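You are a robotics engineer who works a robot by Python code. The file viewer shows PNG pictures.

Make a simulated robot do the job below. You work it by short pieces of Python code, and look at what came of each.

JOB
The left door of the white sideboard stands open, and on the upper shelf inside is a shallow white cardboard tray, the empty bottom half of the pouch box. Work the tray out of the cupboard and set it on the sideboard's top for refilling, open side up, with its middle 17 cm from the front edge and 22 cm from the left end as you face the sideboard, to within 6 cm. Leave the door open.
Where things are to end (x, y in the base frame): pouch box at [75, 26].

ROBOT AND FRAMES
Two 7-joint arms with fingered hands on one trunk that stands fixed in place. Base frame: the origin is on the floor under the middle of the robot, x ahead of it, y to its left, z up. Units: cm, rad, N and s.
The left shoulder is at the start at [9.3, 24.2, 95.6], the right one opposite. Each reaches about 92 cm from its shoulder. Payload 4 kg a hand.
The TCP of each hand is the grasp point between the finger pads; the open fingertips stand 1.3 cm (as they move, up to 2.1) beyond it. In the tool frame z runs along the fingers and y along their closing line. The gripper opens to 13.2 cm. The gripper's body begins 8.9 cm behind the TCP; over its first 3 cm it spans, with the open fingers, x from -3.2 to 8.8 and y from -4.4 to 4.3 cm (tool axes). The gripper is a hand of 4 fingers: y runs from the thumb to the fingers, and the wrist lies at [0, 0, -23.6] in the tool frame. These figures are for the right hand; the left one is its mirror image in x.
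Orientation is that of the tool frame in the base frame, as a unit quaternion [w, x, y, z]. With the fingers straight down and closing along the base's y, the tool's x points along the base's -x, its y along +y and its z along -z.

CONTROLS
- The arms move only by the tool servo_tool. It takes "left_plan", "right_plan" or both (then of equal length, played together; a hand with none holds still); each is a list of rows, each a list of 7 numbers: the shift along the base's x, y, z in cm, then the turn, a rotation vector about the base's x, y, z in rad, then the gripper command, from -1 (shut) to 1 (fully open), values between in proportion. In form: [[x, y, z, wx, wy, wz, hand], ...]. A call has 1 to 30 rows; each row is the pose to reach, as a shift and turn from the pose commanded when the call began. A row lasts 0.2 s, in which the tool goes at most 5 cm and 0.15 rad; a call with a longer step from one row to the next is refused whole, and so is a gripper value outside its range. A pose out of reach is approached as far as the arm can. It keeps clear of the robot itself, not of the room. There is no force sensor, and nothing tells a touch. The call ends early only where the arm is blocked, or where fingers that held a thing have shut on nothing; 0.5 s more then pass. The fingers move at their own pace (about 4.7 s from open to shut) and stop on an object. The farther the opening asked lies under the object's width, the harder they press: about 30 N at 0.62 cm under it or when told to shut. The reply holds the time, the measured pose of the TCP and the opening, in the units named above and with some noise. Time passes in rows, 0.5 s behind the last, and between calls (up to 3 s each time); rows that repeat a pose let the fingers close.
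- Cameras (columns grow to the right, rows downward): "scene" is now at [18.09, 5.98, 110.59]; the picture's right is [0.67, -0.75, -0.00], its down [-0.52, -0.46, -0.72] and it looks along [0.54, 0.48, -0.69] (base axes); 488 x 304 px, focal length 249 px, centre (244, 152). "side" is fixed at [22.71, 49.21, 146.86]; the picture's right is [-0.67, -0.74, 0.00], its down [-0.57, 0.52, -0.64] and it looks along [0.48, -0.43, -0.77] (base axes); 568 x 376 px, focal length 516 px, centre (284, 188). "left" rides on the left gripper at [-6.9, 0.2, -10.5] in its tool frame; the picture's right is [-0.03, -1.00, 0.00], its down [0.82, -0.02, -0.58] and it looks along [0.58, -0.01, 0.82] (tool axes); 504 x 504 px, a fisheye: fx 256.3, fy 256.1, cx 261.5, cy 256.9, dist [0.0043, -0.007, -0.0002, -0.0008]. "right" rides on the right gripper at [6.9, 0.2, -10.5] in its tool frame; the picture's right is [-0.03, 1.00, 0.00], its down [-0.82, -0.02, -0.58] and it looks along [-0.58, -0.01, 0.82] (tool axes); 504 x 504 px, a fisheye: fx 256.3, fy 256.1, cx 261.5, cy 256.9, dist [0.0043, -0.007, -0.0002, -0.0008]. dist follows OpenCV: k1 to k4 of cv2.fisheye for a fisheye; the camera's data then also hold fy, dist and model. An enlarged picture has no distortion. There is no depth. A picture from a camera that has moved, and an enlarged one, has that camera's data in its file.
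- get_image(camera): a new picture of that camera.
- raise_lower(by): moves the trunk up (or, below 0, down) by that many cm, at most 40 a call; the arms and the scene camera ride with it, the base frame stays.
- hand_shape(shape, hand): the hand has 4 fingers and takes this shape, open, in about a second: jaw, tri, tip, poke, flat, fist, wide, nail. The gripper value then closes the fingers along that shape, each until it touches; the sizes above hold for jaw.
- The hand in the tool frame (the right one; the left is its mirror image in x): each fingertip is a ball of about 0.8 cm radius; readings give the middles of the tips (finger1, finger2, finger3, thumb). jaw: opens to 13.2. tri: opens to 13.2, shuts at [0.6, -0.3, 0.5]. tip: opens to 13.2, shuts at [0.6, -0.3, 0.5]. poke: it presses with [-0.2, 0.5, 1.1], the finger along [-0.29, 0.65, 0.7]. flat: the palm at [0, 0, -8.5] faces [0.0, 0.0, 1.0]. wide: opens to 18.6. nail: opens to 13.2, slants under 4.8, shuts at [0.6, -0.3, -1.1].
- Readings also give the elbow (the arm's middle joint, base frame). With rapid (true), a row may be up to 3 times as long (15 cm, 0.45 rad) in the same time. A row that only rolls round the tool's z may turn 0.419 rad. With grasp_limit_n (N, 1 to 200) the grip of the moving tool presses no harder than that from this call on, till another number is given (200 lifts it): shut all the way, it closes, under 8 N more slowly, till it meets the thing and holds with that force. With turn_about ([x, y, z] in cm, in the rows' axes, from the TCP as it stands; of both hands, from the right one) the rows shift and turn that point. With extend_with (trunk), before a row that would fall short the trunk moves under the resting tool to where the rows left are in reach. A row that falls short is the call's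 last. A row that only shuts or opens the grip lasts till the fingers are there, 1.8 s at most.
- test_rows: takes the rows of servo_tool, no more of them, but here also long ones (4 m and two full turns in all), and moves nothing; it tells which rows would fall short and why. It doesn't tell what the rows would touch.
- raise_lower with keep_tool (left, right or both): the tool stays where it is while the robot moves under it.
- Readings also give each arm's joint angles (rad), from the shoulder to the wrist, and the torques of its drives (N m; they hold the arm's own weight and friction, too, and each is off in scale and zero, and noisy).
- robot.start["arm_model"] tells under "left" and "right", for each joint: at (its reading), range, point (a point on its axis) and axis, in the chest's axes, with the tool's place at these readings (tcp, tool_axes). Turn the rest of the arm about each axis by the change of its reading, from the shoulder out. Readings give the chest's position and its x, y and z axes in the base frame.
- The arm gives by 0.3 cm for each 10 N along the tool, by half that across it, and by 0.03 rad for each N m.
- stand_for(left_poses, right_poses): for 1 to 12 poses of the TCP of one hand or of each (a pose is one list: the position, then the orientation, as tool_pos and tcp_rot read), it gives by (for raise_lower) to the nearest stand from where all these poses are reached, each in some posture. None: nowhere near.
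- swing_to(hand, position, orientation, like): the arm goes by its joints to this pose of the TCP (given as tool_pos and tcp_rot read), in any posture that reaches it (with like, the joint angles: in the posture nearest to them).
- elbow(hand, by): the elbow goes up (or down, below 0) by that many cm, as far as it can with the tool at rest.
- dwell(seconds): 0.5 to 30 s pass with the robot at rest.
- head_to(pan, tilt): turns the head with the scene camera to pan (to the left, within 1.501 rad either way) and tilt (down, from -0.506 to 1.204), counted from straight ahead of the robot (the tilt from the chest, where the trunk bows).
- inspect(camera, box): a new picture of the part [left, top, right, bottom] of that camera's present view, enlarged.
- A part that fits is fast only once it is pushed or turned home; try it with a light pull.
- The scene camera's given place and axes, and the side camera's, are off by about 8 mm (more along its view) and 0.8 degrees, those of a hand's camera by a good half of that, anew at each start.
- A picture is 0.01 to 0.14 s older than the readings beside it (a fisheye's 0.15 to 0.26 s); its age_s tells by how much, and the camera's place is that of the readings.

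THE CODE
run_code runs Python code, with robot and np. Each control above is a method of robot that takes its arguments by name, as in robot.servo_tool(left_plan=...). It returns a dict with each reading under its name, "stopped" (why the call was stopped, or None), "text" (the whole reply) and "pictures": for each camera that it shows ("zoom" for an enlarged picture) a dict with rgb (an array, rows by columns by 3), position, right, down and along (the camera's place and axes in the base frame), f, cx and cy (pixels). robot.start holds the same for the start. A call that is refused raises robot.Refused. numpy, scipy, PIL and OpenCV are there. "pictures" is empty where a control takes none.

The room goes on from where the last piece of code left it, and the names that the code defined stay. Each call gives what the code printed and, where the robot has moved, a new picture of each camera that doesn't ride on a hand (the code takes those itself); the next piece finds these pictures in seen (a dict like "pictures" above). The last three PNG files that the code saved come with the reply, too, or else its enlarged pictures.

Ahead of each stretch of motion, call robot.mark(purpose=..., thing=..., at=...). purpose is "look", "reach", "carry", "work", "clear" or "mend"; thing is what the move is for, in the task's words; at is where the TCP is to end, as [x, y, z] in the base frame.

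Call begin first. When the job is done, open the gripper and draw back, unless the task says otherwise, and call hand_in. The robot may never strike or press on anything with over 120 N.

Request:
begin()

```text
The code runs in /workdir/runs/start0.
t: 0.0
left_tool_pos: [46.75, 48.32, 100.23]
left_tcp_rot: [-0.001, 0.0, 1.0, 0.0]
left_gripper_width: 13.19
left_shape: jaw
left_fingertips: [[-1.76, 7.33, 0.44], [1.86, 7.33, 0.5], [1.81, -7.37, 0.47], [-1.83, -7.39, 0.56]]
left_joint angles: [2.939, 1.168, -2.152, 1.557, -1.185, 2.011, -1.215]
left_joint torques: [13.24, -15.13, 7.7, -1.12, 0.06, -0.03, 0.07]
left_elbow: [18.45, 55.93, 109.13]
right_tool_pos: [54.18, -4.79, 103.5]
right_tcp_rot: [0.0, 0.0, 1.0, 0.0]
right_gripper_width: 13.17
right_shape: jaw
right_fingertips: [[1.76, 7.43, 0.46], [-1.79, 7.4, 0.51], [-1.81, -7.37, 0.54], [1.82, -7.39, 0.49]]
right_joint angles: [2.339, 0.255, -1.347, 1.279, 1.955, -2.011, -0.407]
right_joint torques: [12.49, -0.76, 10.16, -5.43, -0.06, -0.2, 0.21]
right_elbow: [40.11, -30.43, 112.53]
trunk travel left (down, up): [-18.7, 56.9]
chest position: [7.53, 0.01, 95.92]
chest axes: [[0.9588, 0.0, -0.2839], [0.0, 1.0, -0.0001], [0.2839, 0.0, 0.9588]]
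head pan, tilt: [0.73, 0.766]
at 0 s; pictures: scene, side
```

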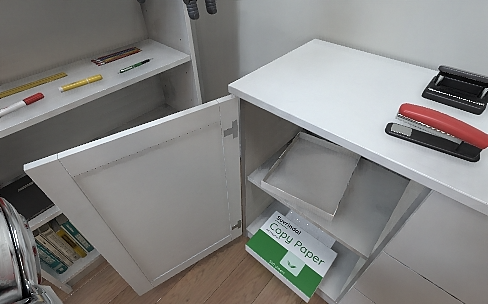

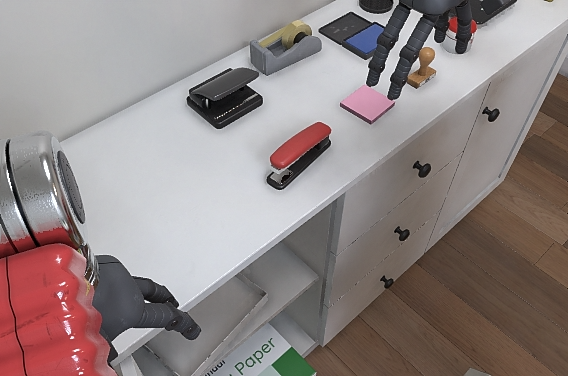

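```python
import json
from PIL import Image
s=robot.start
print(s.keys())
print(s['arm_model'])
for k,p in s['pictures'].items():
    print(k,{a:b for a,b in p.items() if a!='rgb'})
z=robot.inspect(camera='scene',box=[220,80,440,300])
Z1=z['pictures']['zoom']
print({a:b for a,b in Z1.items() if a!='rgb'},Z1['rgb'].shape)
z=robot.inspect(camera='side',box=[90,180,370,376])
Z2=z['pictures']['zoom']
print({a:b for a,b in Z2.items() if a!='rgb'},Z2['rgb'].shape)
```

```text
dict_keys(['stopped', 'text', 't', 'left_tool_pos', 'left_tcp_rot', 'left_gripper_width', 'left_shape', 'left_fingertips', 'left_joint angles', 'left_joint torques', 'left_elbow', 'right_tool_pos', 'right_tcp_rot', 'right_gripper_width', 'right_shape', 'right_fingertips', 'right_joint angles', 'right_joint torques', 'right_elbow', 'trunk travel left (down, up)', 'chest position', 'chest axes', 'head pan, tilt', 'pictures', 'arm_model'])
{'left': {'at': [2.93913, 1.16815, -2.15112, 1.55736, -1.18543, 2.01079, -1.21492], 'range': [[-1.15192, 2.96706], [-0.40143, 2.56563], [-2.56563, 2.56563], [0.03491, 2.51327], [-2.86234, 2.86234], [-2.00713, 2.00713], [-3.00197, 3.00197]], 'point': [[1.86, 17.04, 0.12], [1.86, 24.23, 0.12], [2.69, 33.99, 4.2], [6.76, 55.75, 15.69], [14.2, 55.31, 23.63], [29.56, 48.32, 38.04], [31.12, 48.32, 32.77]], 'axis': [[0.0, -1.0, -0.0001], [-0.9798, 0.0, 0.2], [-0.0783, -0.92, -0.384], [0.7185, 0.2149, -0.6615], [-0.6921, 0.3152, -0.6493], [0.334, 0.9374, 0.0991], [-0.2841, -0.0001, 0.9588]], 'slides': [False, False, False, False, False, False, False], 'tcp': [36.27, 48.32, 15.38], 'tool_axes': [[-0.9588, -0.0001, -0.2841], [-0.0001, 1.0, 0.0001], [0.2841, 0.0001, -0.9588]]}, 'right': {'at': [2.33909, 0.25552, -1.34792, 1.2788, 1.95529, -2.01079, -0.40701], 'range': [[-1.15192, 2.96706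], [-0.40143, 2.56563], [-2.56563, 2.56563], [0.03491, 2.51327], [-2.86234, 2.86234], [-2.00713, 2.00713], [-3.00197, 3.00197]], 'point': [[1.86, -17.05, 0.12], [1.86, -24.24, 0.12], [9.23, -26.93, 7.26], [26.5, -30.27, 24.94], [30.86, -23.18, 31.96], [35.79, -4.74, 43.29], [37.36, -4.74, 38.01]], 'axis': [[0.0, -1.0, -0.0001], [0.6957, 0.0001, -0.7184], [0.695, -0.2528, 0.6731], [-0.7186, -0.214, 0.6617], [0.2224, 0.8308, 0.5101], [0.8804, -0.3959, 0.2611], [0.2843, -0.0001, -0.9587]], 'slides': [False, False, False, False, False, False, False], 'tcp': [42.51, -4.74, 20.63], 'tool_axes': [[-0.9587, 0.0, -0.2843], [0.0001, 1.0, -0.0001], [0.2843, -0.0001, -0.9587]]}}
scene {'position': array([ 18.09,   5.98, 110.59]), 'right': array([ 6.662e-01, -7.458e-01, -7.000e-04]), 'down': array([-0.5183, -0.4623, -0.7195]), 'along': array([ 0.5363,  0.4797, -0.6945]), 'f': 248.9, 'cx': 244.0, 'cy': 152.0, 'age_s': 0.055}
right {'position': array([ 47.23,  -4.42, 113.8 ]), 'right': array([2.410e-02, 9.997e-01, 5.000e-04]), 'down': array([ 0.8174, -0.02  ,  0.5757]), 'along': array([ 0.5755, -0.0134, -0.8176]), 'f': 256.3, 'cx': 261.5, 'cy': 256.9, 'fy': 256.1, 'dist': array([ 0.0043, -0.007 , -0.0002, -0.0008]), 'model': 'fisheye', 'age_s': 0.203}
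left {'position': array([ 53.7 ,  48.42, 110.65]), 'right': array([ 2.600e-02, -9.997e-01, -6.000e-04]), 'down': array([-0.8165, -0.0215,  0.5769]), 'along': array([-0.5768, -0.0144, -0.8168]), 'f': 256.3, 'cx': 261.5, 'cy': 256.9, 'fy': 256.1, 'dist': array([ 0.0043, -0.007 , -0.0002, -0.0008]), 'model': 'fisheye', 'age_s': 0.222}
side {'position': array([ 22.71,  49.21, 146.86]), 'right': array([-0.6737, -0.739 ,  0.    ]), 'down': array([-0.5656,  0.5156, -0.6436]), 'along': array([ 0.4757, -0.4336, -0.7653]), 'f': 516.5, 'cx': 284.0, 'cy': 188.0, 'age_s': 0.116}
{'position': array([ 18.09,   5.98, 110.59]), 'right': array([ 6.662e-01, -7.458e-01, -7.000e-04]), 'down': array([-0.5183, -0.4623, -0.7195]), 'along': array([ 0.5363,  0.4797, -0.6945]), 'f': 344.0, 'cx': 150.8, 'cy': 99.5, 'age_s': 0.055} (304, 488, 3)
{'position': array([ 22.71,  49.21, 146.86]), 'right': array([-0.6737, -0.739 ,  0.    ]), 'down': array([-0.5656,  0.5156, -0.6436]), 'along': array([ 0.4757, -0.4336, -0.7653]), 'f': 990.9, 'cx': 387.6, 'cy': 15.3, 'age_s': 0.116} (376, 568, 3)
at 0 s; pictures: 002_zoom.png, 003_zoom.png
```

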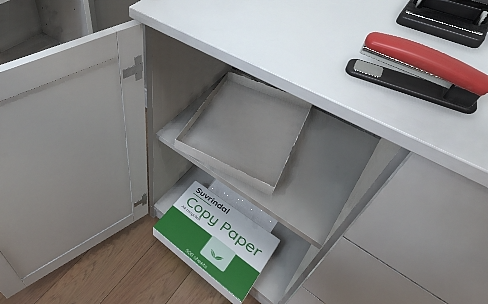

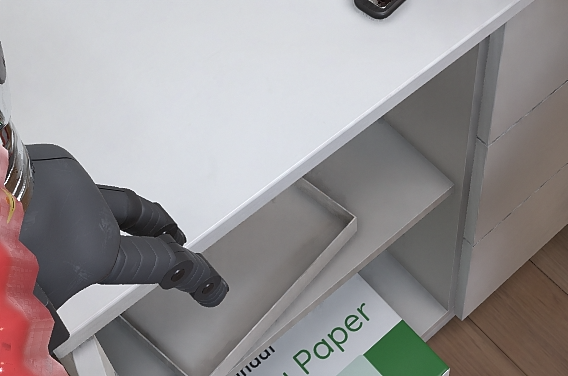

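```python
def sv(p,name,s=2):
    im=Image.fromarray(p['rgb']); im=im.resize((im.width*s,im.height*s),Image.BICUBIC); im.save(name)
A=robot.inspect(camera='scene',box=[235,115,395,235])['pictures']['zoom']
sv(A,'a.png',3)
L0=robot.get_image(camera='left')['pictures']['left']; sv(L0,'l0.png')
R0=robot.get_image(camera='right')['pictures']['right']; sv(R0,'r0.png')
print({a:b for a,b in A.items() if a!='rgb'})
```

```text
{'position': array([ 18.09,   5.98, 110.59]), 'right': array([ 6.662e-01, -7.458e-01, -7.000e-04]), 'down': array([-0.5183, -0.4623, -0.7195]), 'along': array([ 0.5363,  0.4797, -0.6945]), 'f': 630.6, 'cx': 64.1, 'cy': 93.7, 'age_s': 0.055}
at 0 s; pictures: a.png, l0.png, r0.png
```

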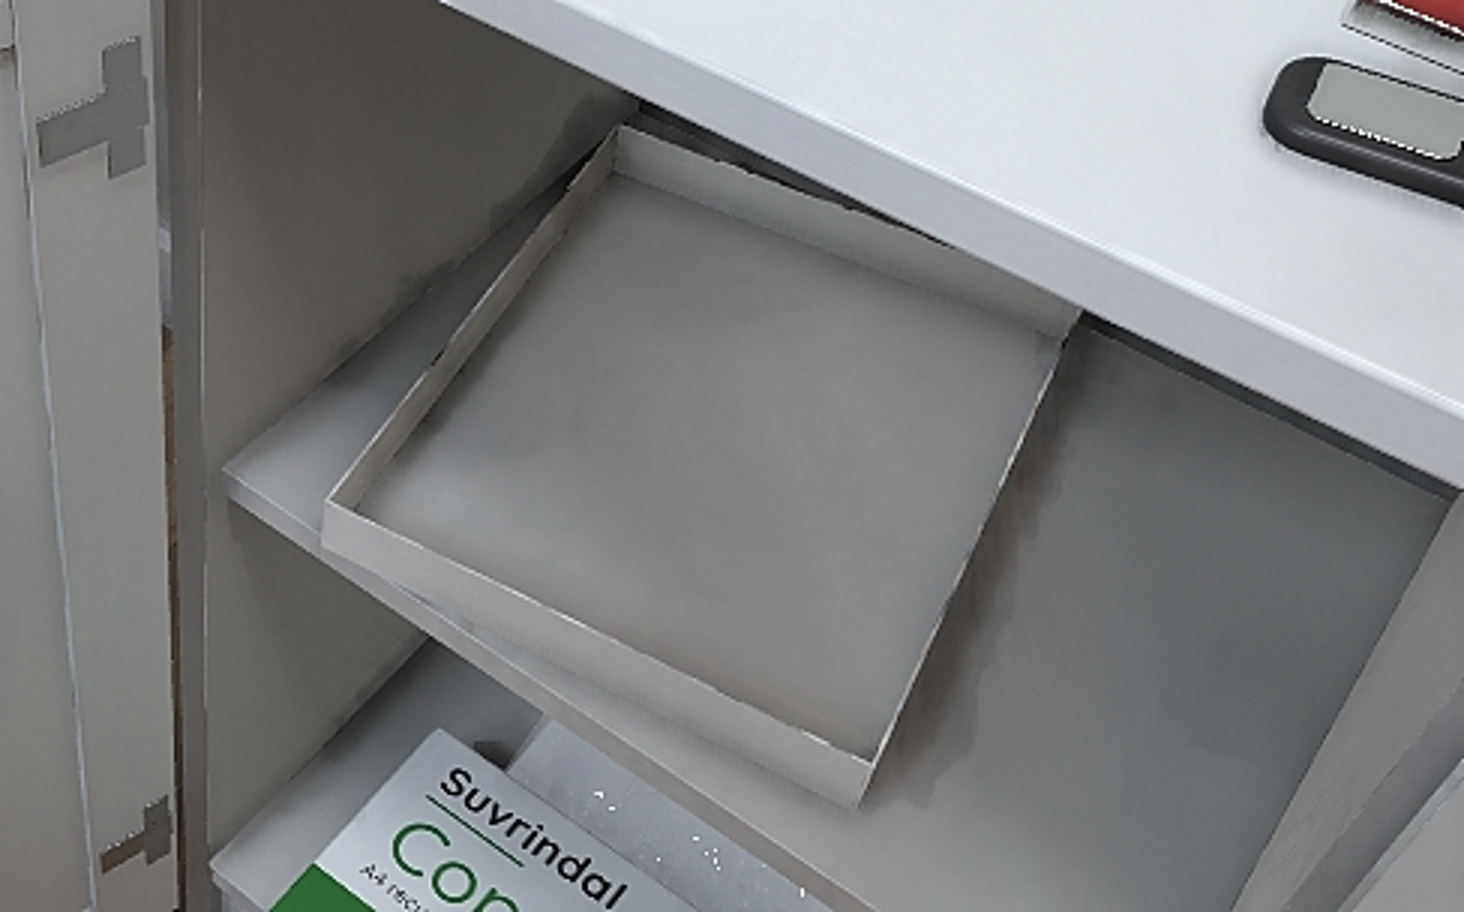

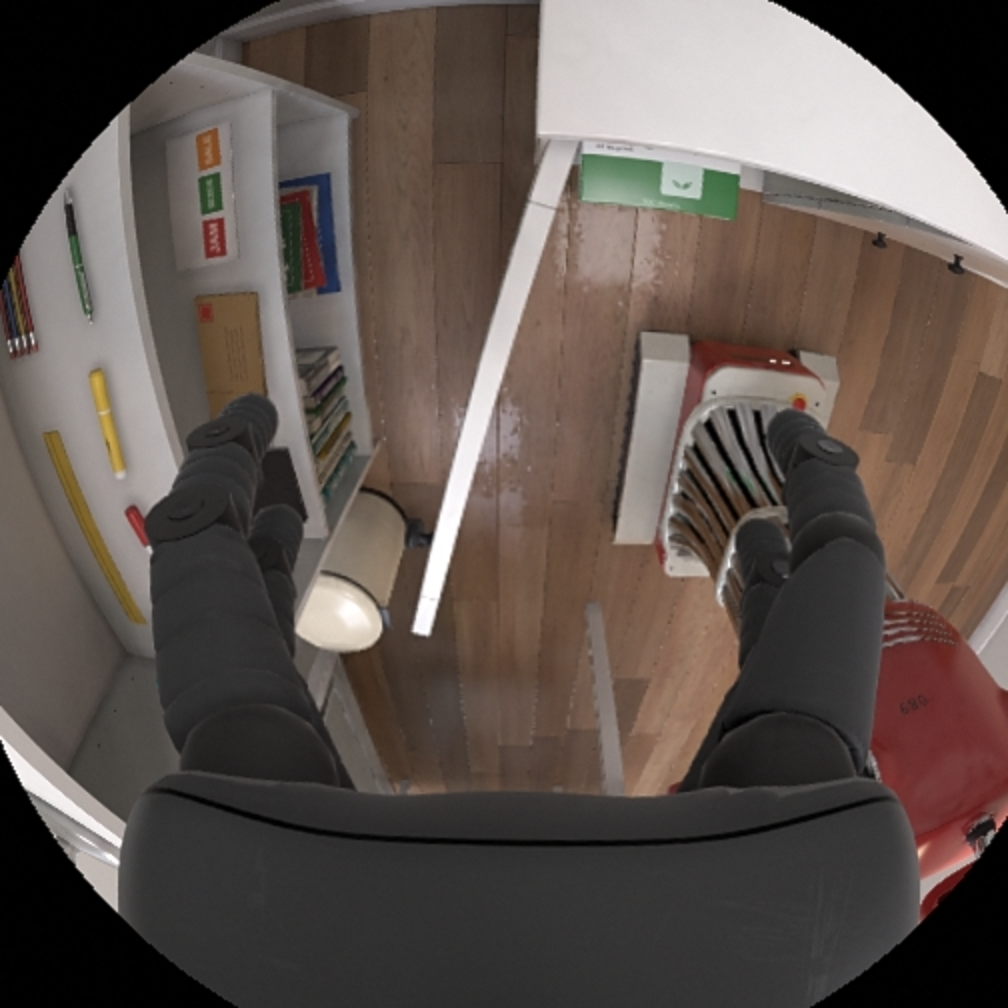

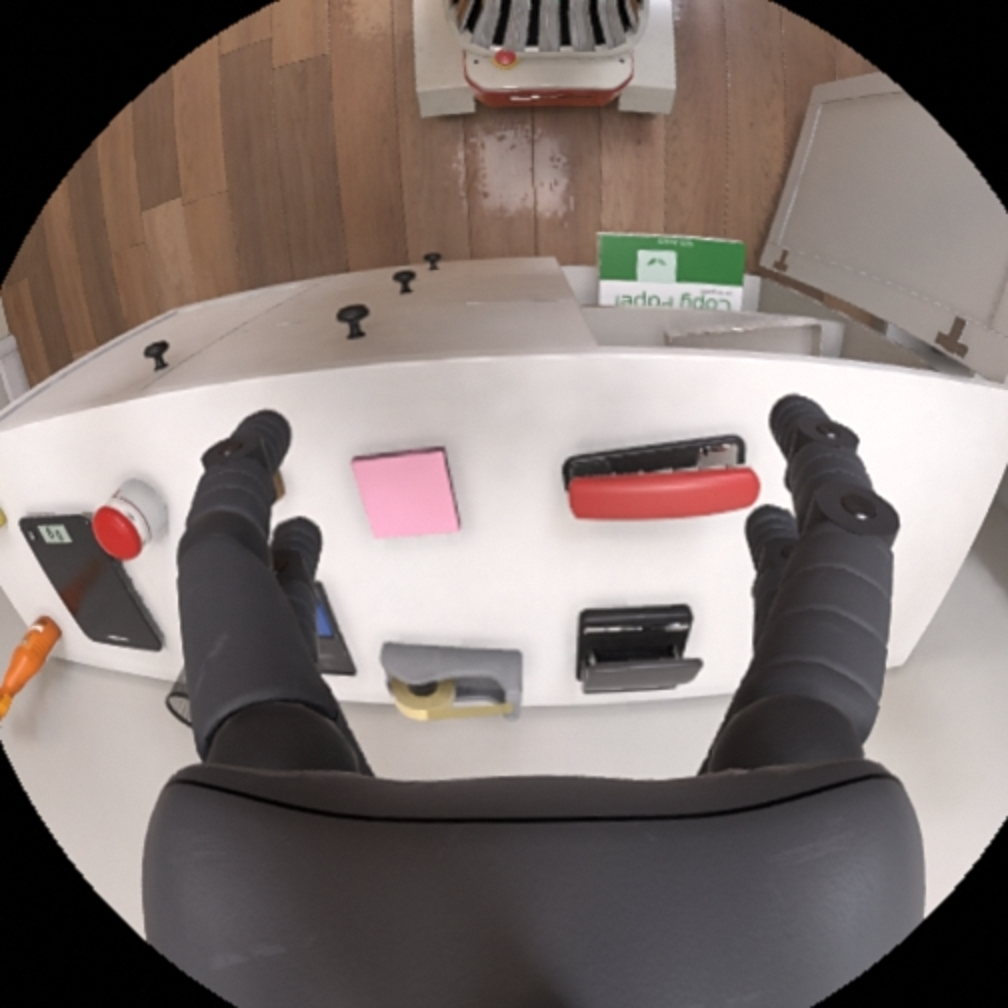

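```python
B=robot.inspect(camera='side',box=[100,240,330,376])['pictures']['zoom']; sv(B,'b.png',2)
C=robot.inspect(camera='right',box=[270,110,504,230])['pictures']['zoom']; sv(C,'c.png',2)
S0=s['pictures']['scene']; sv(S0,'s0.png',3)
D0=s['pictures']['side']
for p in (B,C): print({a:b for a,b in p.items() if a!='rgb'},p['rgb'].shape)
```

```text
{'position': array([ 22.71,  49.21, 146.86]), 'right': array([-0.6737, -0.739 ,  0.    ]), 'down': array([-0.5656,  0.5156, -0.6436]), 'along': array([ 0.4757, -0.4336, -0.7653]), 'f': 1275.6, 'cx': 454.4, 'cy': -88.3, 'age_s': 0.116} (376, 568, 3)
{'position': array([ 47.23,  -4.42, 113.8 ]), 'right': array([2.410e-02, 9.997e-01, 5.000e-04]), 'down': array([ 0.8174, -0.02  ,  0.5757]), 'along': array([ 0.5755, -0.0134, -0.8176]), 'f': 294.5, 'cx': -10.0, 'cy': 423.0, 'age_s': 0.203} (504, 504, 3)
at 0 s; pictures: b.png, c.png, s0.png
```

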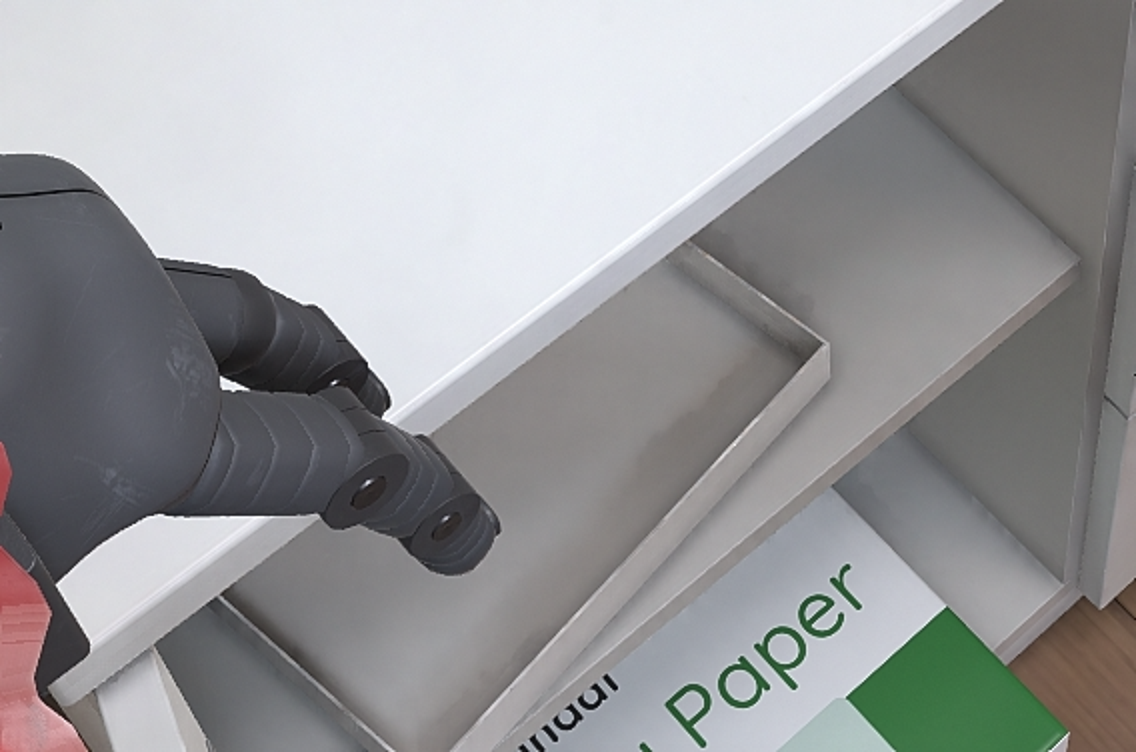

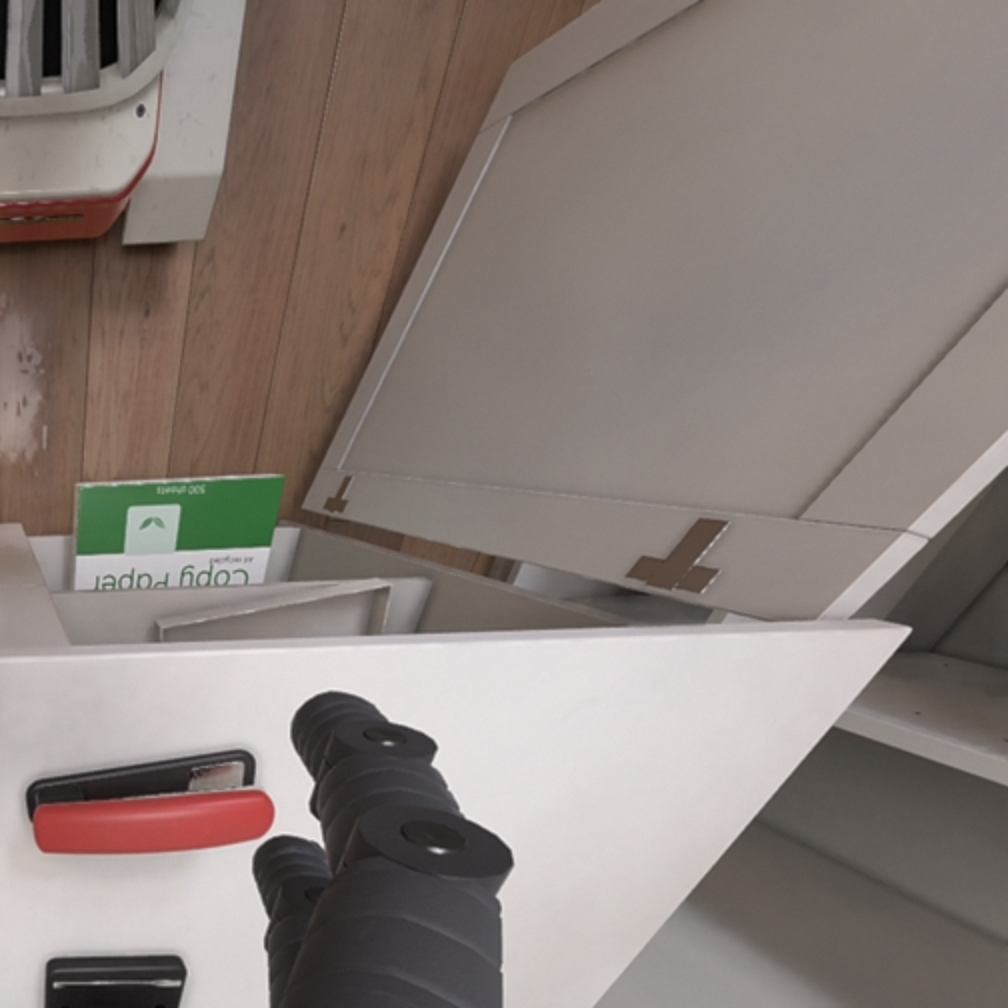

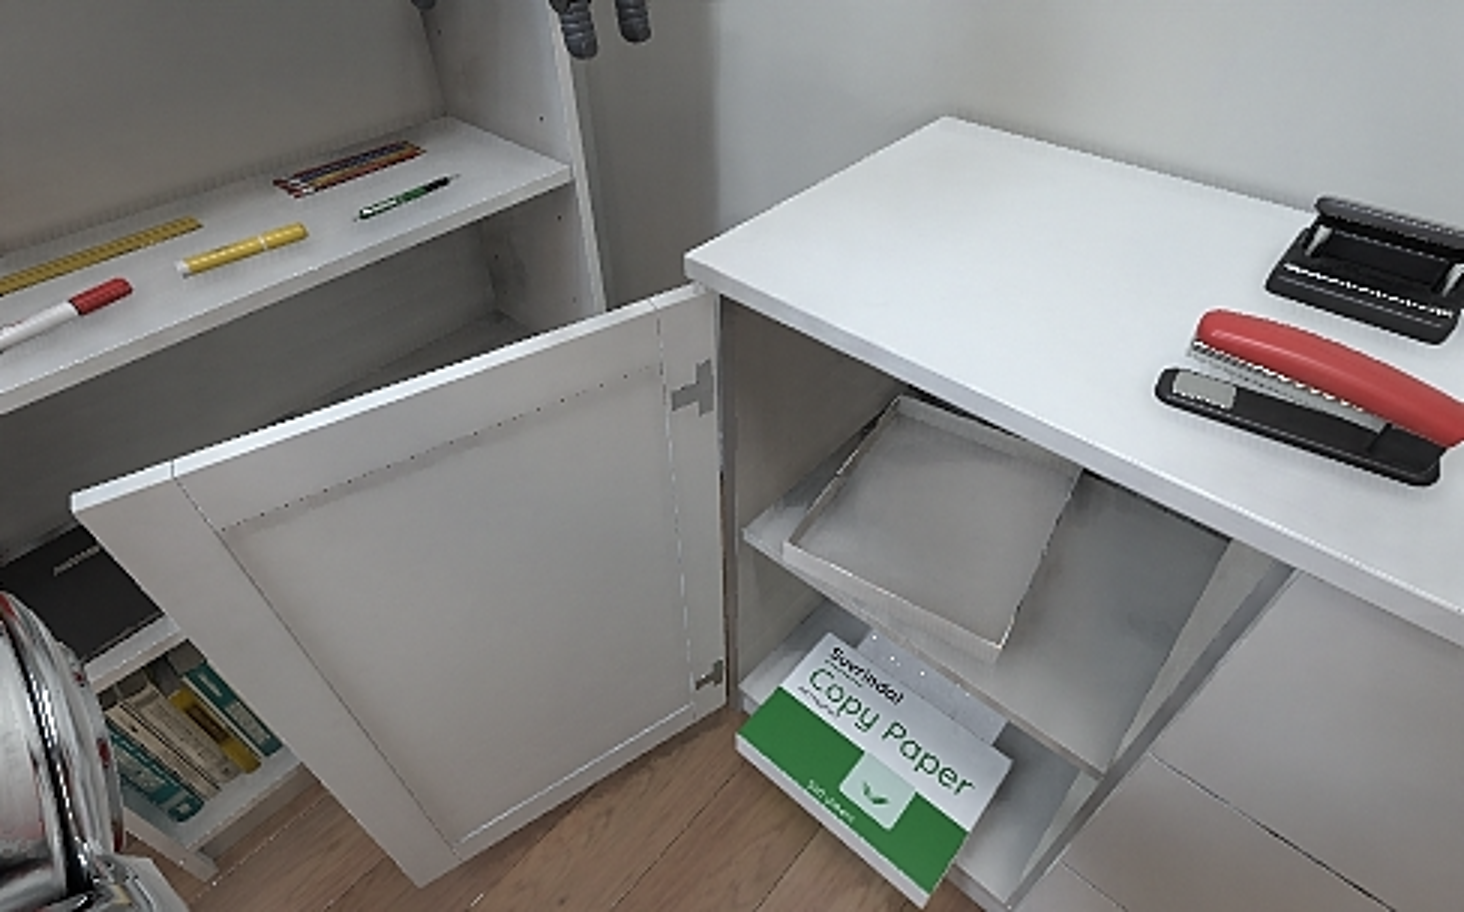

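```python
import cv2
from scipy.spatial.transform import Rotation as Rot
def ray(p,u,v,sc=1):
    u=u/sc; v=v/sc
    if p.get('model')=='fisheye':
        x=(u-p['cx'])/p['f']; y=(v-p['cy'])/p['fy']
        td=np.hypot(x,y); t=td; k=p['dist']
        for _ in range(20): t=td/(1+k[0]*t**2+k[1]*t**4+k[2]*t**6+k[3]*t**8)
        d=np.array([np.sin(t)*x/td,np.sin(t)*y/td,np.cos(t)])
    else:
        d=np.array([(u-p['cx'])/p['f'],(v-p['cy'])/p['f'],1])
    w=d[0]*np.array(p['right'])+d[1]*np.array(p['down'])+d[2]*np.array(p['along'])
    return np.array(p['position'],float),w/np.linalg.norm(w)
def proj(p,X,sc=1):
    d=np.array(X,float)-p['position']; x,y,z=d@p['right'],d@p['down'],d@p['along']
    if p.get('model')=='fisheye':
        r=np.hypot(x,y); t=np.arctan2(r,z); k=p['dist']; td=t*(1+k[0]*t**2+k[1]*t**4+k[2]*t**6+k[3]*t**8)
        return np.array([p['cx']+p['f']*td*x/r,p['cy']+p['fy']*td*y/r])*sc
    return np.array([p['cx']+p['f']*x/z,p['cy']+p['f']*y/z])*sc
def tri(*rs):
    M=np.zeros((3,3));b=np.zeros(3)
    for o,d in rs:
        P=np.eye(3)-np.outer(d,d);M+=P;b+=P@o
    X=np.linalg.solve(M,b)
    return X.round(2),[round(float(np.linalg.norm(np.cross(X-o,d))),2) for o,d in rs]
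def onz(r,z): o,d=r; return (o+d*(z-o[2])/d[2]).round(2)
def onx(r,x): o,d=r; return (o+d*(x-o[0])/d[0]).round(2)
print('tray FR top',tri(ray(A,873,765,3),ray(B,828,344,2),ray(C,160,627,2)))
print('tray FR bot',tri(ray(A,860,810,3),ray(B,829,378,2)))
print('tray FL top',tri(ray(A,328,499,3),ray(C,390,586,2)))
print('shelf L',tri(ray(A,222,468,3),ray(C,432,579,2)))
print('shelf R',tri(ray(S0,1102,772,3),ray(B,1078,262,2)))
print('top FL',tri(ray(S0,686,255,3),ray(B,50,688,2),ray(C,912,628,2),ray(L0,538,133,2)))
print('top BL',tri(ray(S0,946,116,3),ray(R0,903,665,2)))
print('door tip',tri(ray(S0,75,508,3),ray(L0,430,635,2)))
print('paper FL',tri(ray(S0,738,733,3),ray(C,284,476,2),ray(L0,581,200,2)))
print('paper FR',tri(ray(S0,930,893,3),ray(C,78,485,2),ray(L0,737,220,2),ray(B,1069,735,2)))
```

```text
tray FR top (array([65.7 , 14.31, 45.69]), [1.44, 0.48, 1.02])
tray FR bot (array([67.87, 13.21, 38.64]), [0.51, 0.51])
tray FL top (array([61.12, 37.13, 47.72]), [0.95, 0.95])
shelf L (array([61.12, 43.14, 45.04]), [0.92, 0.92])
shelf R (array([6.449e+01, 3.000e-02, 3.824e+01]), [0.44, 0.44])
top FL (array([57.93, 47.91, 79.1 ]), [0.86, 0.61, 0.52, 0.24])
top BL (array([94.82, 44.17, 81.89]), [0.59, 0.59])
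door tip (array([14.1 , 56.89, 76.32]), [0.04, 0.04])
paper FL (array([53.65, 37.96, 13.63]), [1.44, 1.27, 0.34])
paper FR (array([53.86,  8.59, 13.42]), [1.63, 1.15, 0.42, 0.93])
at 0 s; pictures: none, as the robot has not moved
```

```python
from scipy.optimize import least_squares
names=['H','X0','Y0','XB','zs','xs','yl','yr','th','tx','ty','ta','tw','td','pz','px','pyl','pyr','dx','dy','dz','zb','xb','tt']
x0=dict(H=79,X0=58,Y0=48,XB=98,zs=42,xs=62,yl=45,yr=1,th=4,tx=66,ty=14,ta=0.18,tw=24,td=32,pz=13,px=54,pyl=38,pyr=8.5,dx=14,dy=57,dz=76,zb=8,xb=61,tt=2.5)
def pts(m):
    a=m['ta']; ex=np.array([np.cos(a),np.sin(a),0]); ey=np.array([-np.sin(a),np.cos(a),0]); ez=np.array([0,0,1.])
    FR=np.array([m['tx'],m['ty'],m['zs']])
    return dict(FRt=FR+ez*m['th'],FRb=FR,FLt=FR+ey*m['tw']+ez*m['th'],FLb=FR+ey*m['tw'],BLt=FR+ey*m['tw']+ex*m['td']+ez*m['th'],BLb=FR+ey*m['tw']+ex*m['td']+ez*.15,
      BRb=FR+ex*m['td']+ez*.15,BRt=FR+ex*m['td']+ez*m['th'],
      shL=[m['xs'],m['yl'],m['zs']],shR=[m['xs'],m['yr'],m['zs']],tFL=[m['X0'],m['Y0'],m['H']],tFLb=[m['X0'],m['Y0'],m['H']-m['tt']],tBL=[m['XB'],m['Y0'],m['H']],
      door=[m['dx'],m['dy'],m['dz']],pFL=[m['px'],m['pyl'],m['pz']],pFR=[m['px'],m['pyr'],m['pz']],bL=[m['xb'],m['yl'],m['zb']],bR=[m['xb'],m['yr'],m['zb']])
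obs=[('FRt','s',A,873,765,3),('FRt','d',B,828,344,2),('FRt','r',C,160,627,2),('FRb','s',A,860,810,3),('FRb','d',B,829,378,2),
('FLt','s',A,328,499,3),('FLt','r',C,390,586,2),('FLb','s',A,322,546,3),('BLt','s',A,619,124,3),('BLb','s',A,613,172,3),('BRb','s',A,1060,345,3),
('shL','s',A,222,468,3),('shL','r',C,432,579,2),('shR','s',S0,1102,772,3),('shR','d',B,1078,262,2),
('tFL','s',S0,686,255,3),('tFL','d',B,50,688,2),('tFL','r',C,912,628,2),('tFL','l',L0,538,133,2),('tFLb','s',S0,686,276,3),
('tBL','s',S0,946,116,3),('tBL','r',R0,903,665,2),('door','s',S0,75,508,3),('door','l',L0,430,635,2),
('pFL','s',S0,738,733,3),('pFL','r',C,284,476,2),('pFL','l',L0,581,200,2),('pFR','s',S0,930,893,3),('pFR','r',C,78,485,2),('pFR','l',L0,737,220,2),('pFR','d',B,1069,735,2),
('bL','s',A,210,868,3),('bL','r',C,300,526,2),('bR','d',B,1066,587,2)]
# points on top front edge
edge=[('s',A,1464,440,3),('s',A,520,0,3),('s',S0,1464,610,3),('d',B,958,0,2),('d',B,400,412,2),('r',C,0,660,2),('r',R0,200,388,2),('l',L0,760,166,2)]
cams=['s','d','r','l']; sig={'s':(0.8,0.014),'d':(0.8,0.014),'r':(0.4,0.008),'l':(0.4,0.008)}
def corr(p,c):
    R=Rot.from_rotvec(c[3:]).as_matrix(); q=dict(p)
    q['position']=p['position']+c[:3]
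    for k in('right','down','along'): q[k]=R@p[k]
    return q
def res(x):
    m=dict(zip(names,x)); cc={c:x[len(names)+6*i:len(names)+6*i+6] for i,c in enumerate(cams)}
    P=pts(m); r=[]
    for n,c,p,u,v,sc in obs:
        r+=list((proj(corr(p,cc[c]),P[n],sc)-[u,v])/sc/p['f']/0.003)
    for c,p,u,v,sc in edge:
        o,d=ray(corr(p,cc[c]),u,v,sc); n=np.cross([0,1,0],np.array([m['X0'],0,m['H']])-o); n/=np.linalg.norm(n); r.append(n@d/0.004)
    for c in cams: r+=list(cc[c][:3]/sig[c][0])+list(cc[c][3:]/sig[c][1])
    r+=[(m['X0']-58)/.5,(m['Y0']-48)/.5]
    return np.array(r)
f=least_squares(res,np.r_[[x0[n] for n in names],np.zeros(24)],loss='soft_l1')
sd=np.sqrt(np.diag(np.linalg.inv(f.jac.T@f.jac)))
for n,v,e in zip(names,f.x,sd): print(n,round(v,2),round(e,2))
print(f.x[len(names):].reshape(4,6).round(3)); print(f.fun.round(1))
M=dict(zip(names,f.x)); CC={c:f.x[len(names)+6*i:len(names)+6*i+6] for i,c in enumerate(cams)}
for k,v in pts(M).items(): print(k,np.round(v,1))
```

```text
H 78.91 0.63
X0 57.89 0.34
Y0 48.02 0.33
XB 99.83 0.78
zs 42.38 1.33
xs 62.09 0.52
yl 45.09 0.59
yr 1.91 0.62
th 3.3 0.29
tx 65.46 0.53
ty 14.48 0.46
ta 0.15 0.01
tw 24.39 0.43
td 30.61 0.6
pz 12.87 2.08
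px 53.64 0.54
pyl 38.7 0.59
pyr 8.9 0.6
dx 14.44 0.64
dy 57.11 0.53
dz 76.98 0.67
zb 7.69 2.21
xb 60.77 0.65
tt 1.82 0.28
[[ 5.740e-01  1.026e+00 -4.210e-01  8.000e-03  5.000e-03  4.000e-03]
 [-2.300e-02 -3.730e-01 -2.300e-01  1.000e-03  0.000e+00 -4.000e-03]
 [-3.340e-01 -2.330e-01  6.600e-02 -6.000e-03  2.000e-03 -1.100e-02]
 [ 2.500e-01  1.240e-01  8.500e-02  6.000e-03  5.000e-03  2.000e-03]]
[ 0.2 -0.  -0.2  0.  -0.1  0.4 -1.  -0.1 -0.1  0.2  0.3 -0.   0.3 -0.7
  0.8 -0.1  0.   0.4 -0.4 -0.2  1.  -0.1  0.1  0.2 -0.1  0.1  0.1  0.
  0.1  0.1 -0.4  0.8 -0.  -0.4  0.2  0.1  0.   0.2  0.1 -0.  -0.7  0.4
 -0.8  0.1  0.1  0.1 -0.1  0.1 -0.  -0.8 -0.   0.4  0.3  0.2 -0.4  0.7
 -0.   0.  -0.7  0.2  0.1 -0.6 -0.5 -0.7 -0.3 -0.1 -0.2  0.3  2.2  2.1
 -1.2 -0.  -0.7 -0.4  0.   1.1  0.7  1.3 -0.5  0.6  0.3  0.3 -0.  -0.5
 -0.3  0.1  0.  -0.3 -0.8 -0.6  0.2 -0.7  0.2 -1.4  0.6  0.3  0.2  0.8
  0.7  0.2 -0.2  0. ]
FRt [65.5 14.5 45.7]
FRb [65.5 14.5 42.4]
FLt [61.8 38.6 45.7]
FLb [61.8 38.6 42.4]
BLt [92.1 43.2 45.7]
BLb [92.1 43.2 42.5]
BRb [95.7 19.1 42.5]
BRt [95.7 19.1 45.7]
shL [62.1 45.1 42.4]
shR [62.1  1.9 42.4]
tFL [57.9 48.  78.9]
tFLb [57.9 48.  77.1]
tBL [99.8 48.  78.9]
door [14.4 57.1 77. ]
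pFL [53.6 38.7 12.9]
pFR [53.6  8.9 12.9]
bL [60.8 45.1  7.7]
bR [60.8  1.9  7.7]
at 0 s; pictures: none, as the robot has not moved
```

```python
Sc=corr(S0,CC['s']); Dc=corr(D0,CC['d']); Rc=corr(R0,CC['r']); Lc=corr(L0,CC['l'])
print('stapler',onz(ray(Sc,1155,390,3),79.3),onz(ray(Sc,1440,480,3),79.3),'punch',onz(ray(Sc,1266,288,3),79.3),onz(ray(Dc,187,101),79.3),onz(ray(Dc,218,128),79.3))
print('base front',tri(ray(Rc,672,88,2),ray(Lc,641,333,2)),'estop',tri(ray(Rc,505,58,2),ray(Lc,800,403,2)))
print('bookshelf',tri(ray(Sc,570,167,3),ray(Lc,122,112,2)), onz(ray(Lc,372,452,2),5))
def Rg(yaw,tilt):
    # tray direction e (yaw); tool z = down tilted toward e; tool y = -e-ish
    e=np.array([np.cos(yaw),np.sin(yaw),0]); up=np.array([0,0,1.])
    z=-up*np.cos(tilt)+e*np.sin(tilt); y=-(e*np.cos(tilt)+up*np.sin(tilt)); x=np.cross(y,z)
    return Rot.from_matrix(np.c_[x,y,z])
def Rq(q): return Rot.from_quat([q[1],q[2],q[3],q[0]])
cur=(np.array(s['left_tool_pos']),Rq(s['left_tcp_rot']))
def rows(poses,base=None):
    p0,r0=base or cur
    return [[*map(float,np.array(p)-p0),*map(float,(r*r0.inv()).as_rotvec()),float(g)] for p,r,g in poses]
d=np.radians
way=[([45,32,88],Rg(d(-55),d(5)),0),([48,27,66],Rg(d(0),d(25)),0),([60,26,51],Rg(.15,d(30)),0),([63.6,26.5,44],Rg(.15,d(22)),0),([63,26.5,47],Rg(.15,d(22)),0),([45,28,52],Rg(d(-10),d(22)),0),([39,32,58],Rg(d(-50),d(22)),0),([39,33,66],Rg(d(-85),d(22)),0),([39,33,86],Rg(d(-85),d(22)),0),([50,33,90],Rg(d(-30),d(22)),0),([60,26,86],Rg(0,d(22)),0),([60,26,81],Rg(0,d(22)),0)]
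t=robot.test_rows(left_plan=rows(way)); print(t)
way2=way[:5]+[([45,27,50],Rg(0,d(22)),0),([24,28,52],Rg(0,d(22)),0),([24,28,84],Rg(0,d(22)),0)]
t=robot.test_rows(left_plan=rows(way2)); print(t['text'])
E=robot.inspect(camera='side',box=[340,0,500,110])['pictures']['zoom']; sv(E,'e.png',2)
F=robot.inspect(camera='side',box=[0,120,300,376])['pictures']['zoom']; sv(F,'f.png',2)
```

```text
stapler [65.13 12.19 79.3 ] [67.52 -2.87 79.3 ] punch [83.28 10.38 79.3 ] [93.9   9.52 79.3 ] [83.61  9.77 79.3 ]
base front (array([24.49, 24.12,  7.87]), [2.59, 2.59]) estop (array([20.88, -7.09, 23.78]), [0.03, 0.03])
bookshelf (array([66.67, 77.54, 76.27]), [1.9, 1.9]) [-4.41 84.13  5.  ]
{'stopped': None, 'text': 'every row is in reach\nleft fingertips at the last pose, as now bent (base frame): [[53.2, 27.8, 77.9], [53.2, 24.2, 77.9], [66.9, 24.2, 83.5], [66.9, 27.8, 83.5]]', 'every row is in reach': '', 'left fingertips at the last pose, as now bent (base frame)': [[53.2, 27.8, 77.9], [53.2, 24.2, 77.9], [66.9, 24.2, 83.5], [66.9, 27.8, 83.5]], 'pictures': {}}
left hand would fall short: row 7, 8 (row 7: joint 5 at its end (1 is at the shoulder); short by 11.4 cm and 0.0 rad; the last pose is in reach with the trunk moved by 35.0 cm; with extend_with the robot looks for a place from which the rows are in reach)
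left fingertips at the last pose, as now bent (base frame): [[17.2, 29.8, 80.9], [17.2, 26.2, 80.9], [30.9, 26.2, 86.5], [30.9, 29.8, 86.5]]
at 0 s; pictures: scene, side, e.png, f.png
```

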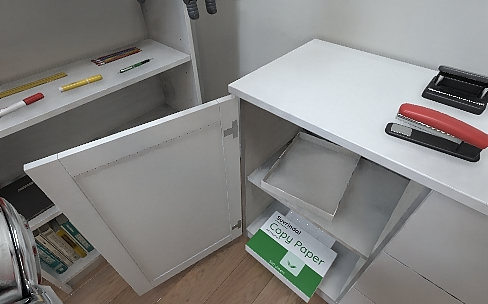

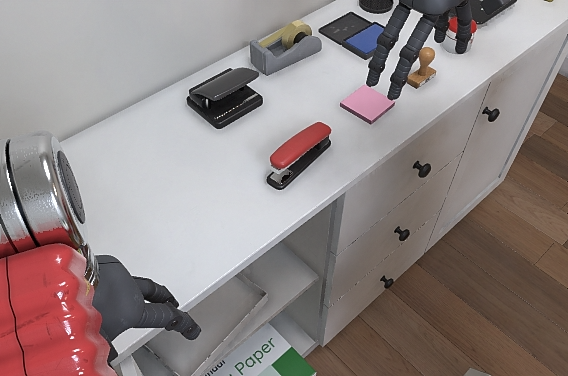

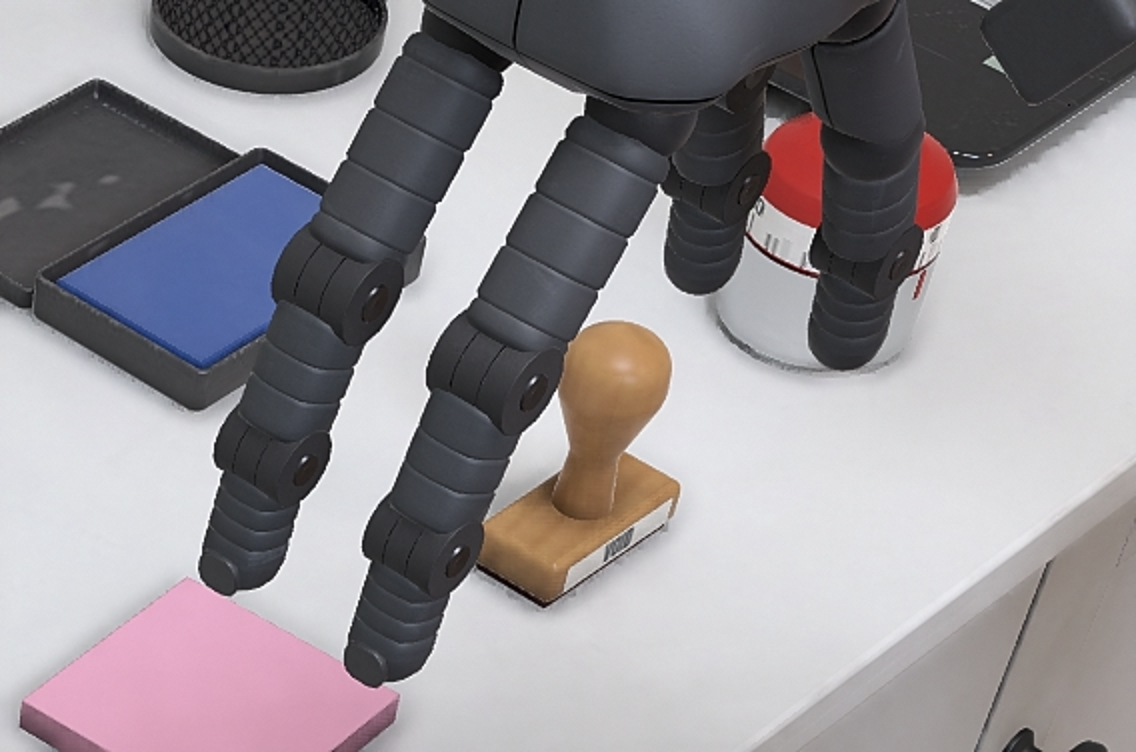

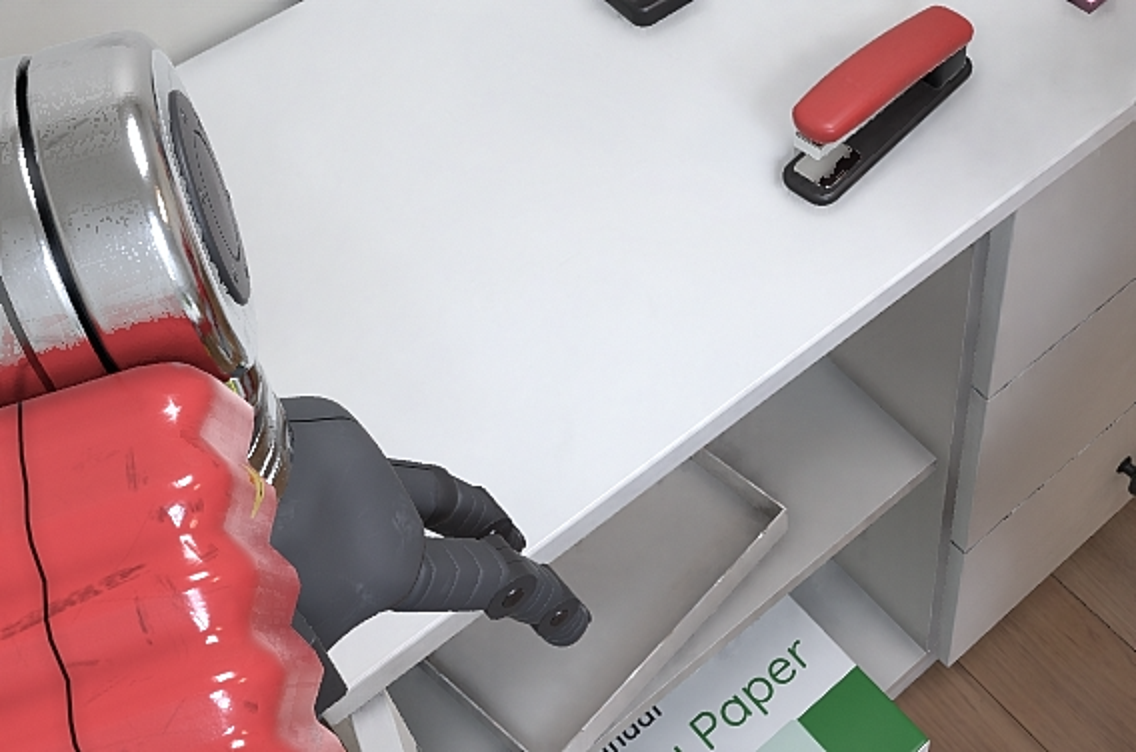

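```python
from scipy.interpolate import PchipInterpolator
am=s['arm_model']['left']
chest=[np.array(s['chest position']),np.array(s['chest axes']).T]
def fk(q):
    R=np.eye(3); t=np.zeros(3); P=[];Ax=[]
    for i in range(7):
        p=np.array(am['point'][i]); a=np.array(am['axis'][i]); a=a/np.linalg.norm(a)
        P.append(R@p+t); Ax.append(R@a)
        Ri=Rot.from_rotvec(a*(q[i]-am['at'][i])).as_matrix()
        t=t+R@(p-Ri@p); R=R@Ri
    c,Cm=chest
    return c+Cm@(R@np.array(am['tcp'])+t), Cm@R@np.array(am['tool_axes']).T, np.array([c+Cm@p for p in P]), np.array([Cm@a for a in Ax])
lo,hi=np.array(am['range']).T
def ik(q,p,r):
    q=np.array(q,float)
    for _ in range(40):
        x,R,P,Ax=fk(q)
        e=np.r_[(np.array(p)-x)/100,(r*Rot.from_matrix(R).inv()).as_rotvec()]
        if np.linalg.norm(e)<1e-4: break
        J=np.r_[np.cross(Ax,(x-P)/100).T,Ax.T]
        q=np.clip(q+J.T@np.linalg.solve(J@J.T+1e-4*np.eye(6),e),lo,hi)
    return q
def boxd(p,a,b): return np.linalg.norm(np.maximum(0,np.maximum(np.array(a)-p,p-np.array(b))),axis=-1)
def doord(p):
    a=np.array([59,45.5]);b=np.array([14.4,57.1]); u=np.clip((p[...,:2]-a)@(b-a)/((b-a)@(b-a)),0,1)
    return np.hypot(np.linalg.norm(p[...,:2]-a-u[...,None]*(b-a),axis=-1),np.maximum(0,p[...,2]-77))
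OB={'top':lambda p:boxd(p,[58,-90,76.5],[100,48,79]),'door':doord,'div':lambda p:boxd(p,[58.5,-90,0],[100,2,77]),'lwall':lambda p:boxd(p,[60,45,0],[100,47,77]),'stapler':lambda p:boxd(p,[63,-5,79],[95,12.5,86])}
def clear(q):
    x,R,P,Ax=fk(q); S=[];Rr=[]
    for u in np.linspace(0,1,8): S+=[P[1]*(1-u)+P[3]*u,P[3]*(1-u)+P[5]*u]; Rr+=[6.5,6*(1-u)+4.5*u]
    for l,r in(([0,0,-17],4.5),([0,0,-11],4.8),([-5,0,-11],4.5),([0,0,-5],4)): S.append(x+R@l);Rr.append(r)
    S=np.array(S);Rr=np.array(Rr)
    return {k:round(float((f(S)-Rr).min()),1) for k,f in OB.items() if k in('top','door')}
def path(W,v=3.6,w=0.11,nmin=3):
    # W rows: x,y,z,yaw,tilt,grip
    W=np.array(W,float)
    L=np.r_[0,np.cumsum(np.maximum(np.linalg.norm(np.diff(W[:,:3],axis=0),axis=1)/v,np.linalg.norm(np.diff(W[:,3:5],axis=0),axis=1)/w))]
    f=PchipInterpolator(L,W); n=max(nmin,int(np.ceil(L[-1]))+2)
    wt=np.ones(n); wt[0]=wt[-1]=.35
    if n>4: wt[1]=wt[-2]=.72
    return [(a[:3],Rg(a[3],a[4]),float(np.clip(a[5],-1,1))) for a in f(np.cumsum(wt)/wt.sum()*L[-1])]
def sim(q,ps):
    for p,r,g in ps:
        q=ik(q,p,r); x,R,P,_=fk(q)
        print(np.round(p,1),'elb',P[3].round(0),'wr',P[5].round(0),q.round(2),clear(q))
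    return q
g4=4/13.2*2-1
P1=path([[*cur[0],d(-90),0,1],[44.5,35,89,d(-55),d(6),0.3],[45,27,70,d(-12),d(20),g4],[52,25.5,57,d(5),d(27),g4],[60,26,52,.15,d(29),g4]])
print(len(P1)); q=sim(s['left_joint angles'],P1)
print(); q=sim(q,path([[60,26,52,.15,d(29),g4],[62.8,26.4,48,.15,d(24),g4],[63.6,26.5,44.3,.15,d(12),g4]]))
print(robot.test_rows(left_plan=rows(P1))['text'])
```

```text
22
[46.5 47.3 99.6] elb [ 18.  56. 109.] wr [ 47.  47. 123.] [ 2.94  1.18 -2.15  1.6  -1.17  1.99 -1.14] {'top': 24.1, 'door': 23.1}
[46.1 45.4 98.4] elb [ 18.  56. 108.] wr [ 46.  46. 122.] [ 2.94  1.19 -2.16  1.68 -1.15  1.96 -1.  ] {'top': 23.1, 'door': 22.6}
[45.6 42.7 96.6] elb [ 18.  56. 108.] wr [ 45.  43. 120.] [ 2.94  1.21 -2.17  1.78 -1.12  1.9  -0.81] {'top': 21.8, 'door': 21.3}
[45.1 40.3 94.7] elb [ 18.  57. 107.] wr [ 45.  41. 118.] [ 2.93  1.22 -2.18  1.87 -1.1   1.83 -0.63] {'top': 20.4, 'door': 20.2}
[44.8 38.1 92.7] elb [ 18.  57. 107.] wr [ 44.  40. 116.] [ 2.92  1.23 -2.2   1.95 -1.1   1.76 -0.46] {'top': 19.0, 'door': 19.2}
[44.6 36.2 90.6] elb [ 18.  57. 106.] wr [ 43.  38. 114.] [ 2.9   1.24 -2.21  2.03 -1.11  1.68 -0.31] {'top': 17.5, 'door': 18.3}
[44.5 34.6 88.4] elb [ 18.  57. 106.] wr [ 43.  37. 112.] [ 2.88  1.25 -2.24  2.09 -1.14  1.6  -0.16] {'top': 15.9, 'door': 17.4}
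[44.5 33.2 86.1] elb [ 18.  57. 105.] wr [ 42.  36. 110.] [ 2.86  1.26 -2.26  2.16 -1.19  1.52 -0.01] {'top': 14.4, 'door': 16.7}
[44.5 31.8 83.7] elb [ 18.  57. 105.] wr [ 42.  34. 107.] [ 2.83  1.27 -2.29  2.23 -1.25  1.43  0.15] {'top': 13.1, 'door': 16.2}
[44.6 30.6 81.2] elb [ 18.  57. 104.] wr [ 41.  33. 104.] [ 2.8   1.27 -2.32  2.29 -1.34  1.35  0.31] {'top': 11.9, 'door': 15.0}
[44.7 29.5 78.6] elb [ 19.  57. 104.] wr [ 40.  32. 102.] [ 2.76  1.27 -2.35  2.35 -1.45  1.26  0.49] {'top': 11.0, 'door': 13.8}
[44.7 28.5 75.9] elb [ 20.  57. 104.] wr [39. 31. 99.] [ 2.7   1.25 -2.39  2.4  -1.59  1.18  0.68] {'top': 10.6, 'door': 12.9}
[44.9 27.7 73.1] elb [ 21.  57. 104.] wr [38. 30. 96.] [ 2.63  1.22 -2.43  2.44 -1.75  1.11  0.89] {'top': 10.6, 'door': 12.5}
[45.  27.1 70.3] elb [ 23.  56. 103.] wr [37. 29. 93.] [ 2.55  1.18 -2.46  2.47 -1.92  1.05  1.1 ] {'top': 10.7, 'door': 12.4}
[45.5 26.6 67.3] elb [ 25.  55. 103.] wr [37. 28. 89.] [ 2.43  1.11 -2.47  2.47 -2.11  1.02  1.32] {'top': 11.0, 'door': 12.7}
[47.  26.1 64. ] elb [ 28.  54. 102.] wr [38. 27. 86.] [ 2.3   1.03 -2.45  2.42 -2.27  1.01  1.53] {'top': 10.8, 'door': 13.3}
[49.  25.7 60.8] elb [ 31.  52. 100.] wr [39. 26. 82.] [ 2.17  0.95 -2.43  2.33 -2.4   1.01  1.69] {'top': 10.1, 'door': 13.5}
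[51.2 25.5 57.9] elb [33. 50. 98.] wr [41. 25. 79.] [ 2.06  0.89 -2.4   2.24 -2.47  1.    1.79] {'top': 9.8, 'door': 12.1}
[53.5 25.5 55.6] elb [35. 49. 97.] wr [43. 24. 77.] [ 1.99  0.83 -2.38  2.13 -2.5   0.98  1.83] {'top': 9.1, 'door': 11.1}
[56.4 25.7 53.7] elb [36. 47. 96.] wr [45. 24. 74.] [ 1.94  0.78 -2.36  2.01 -2.5   0.93  1.84] {'top': 7.9, 'door': 10.3}
[58.8 25.9 52.5] elb [37. 46. 95.] wr [48. 24. 73.] [ 1.91  0.74 -2.35  1.92 -2.48  0.89  1.83] {'top': 6.5, 'door': 9.8}
[60. 26. 52.] elb [37. 46. 95.] wr [49. 24. 73.] [ 1.9   0.72 -2.35  1.87 -2.47  0.86  1.82] {'top': 5.6, 'door': 9.7}

[60.7 26.1 51.1] elb [38. 45. 94.] wr [50. 24. 72.] [ 1.89  0.7  -2.35  1.82 -2.44  0.83  1.79] {'top': 5.0, 'door': 9.5}
[62.1 26.3 49.4] elb [39. 44. 94.] wr [52. 25. 71.] [ 1.87  0.66 -2.36  1.71 -2.36  0.76  1.73] {'top': 3.8, 'door': 9.2}
[63.  26.4 47.4] elb [40. 43. 93.] wr [54. 25. 69.] [ 1.85  0.6  -2.38  1.6  -2.21  0.69  1.62] {'top': 2.5, 'door': 9.2}
[63.4 26.5 45.7] elb [41. 41. 92.] wr [56. 25. 68.] [ 1.83  0.55 -2.4   1.49 -1.99  0.63  1.45] {'top': 1.5, 'door': 9.3}
[63.6 26.5 44.7] elb [41. 40. 92.] wr [58. 26. 68.] [ 1.81  0.52 -2.41  1.4  -1.79  0.61  1.27] {'top': 0.4, 'door': 9.4}
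[63.6 26.5 44.3] elb [41. 40. 91.] wr [59. 26. 67.] [ 1.8   0.51 -2.39  1.36 -1.7   0.63  1.18] {'top': -0.1, 'door': 9.3}
every row is in reach
left fingertips at the last pose, as now bent (base frame): [[53.4, 26.9, 48.1], [54.0, 23.3, 48.1], [66.8, 25.2, 55.3], [66.2, 28.8, 55.3]]
at 0 s; pictures: scene, side
```

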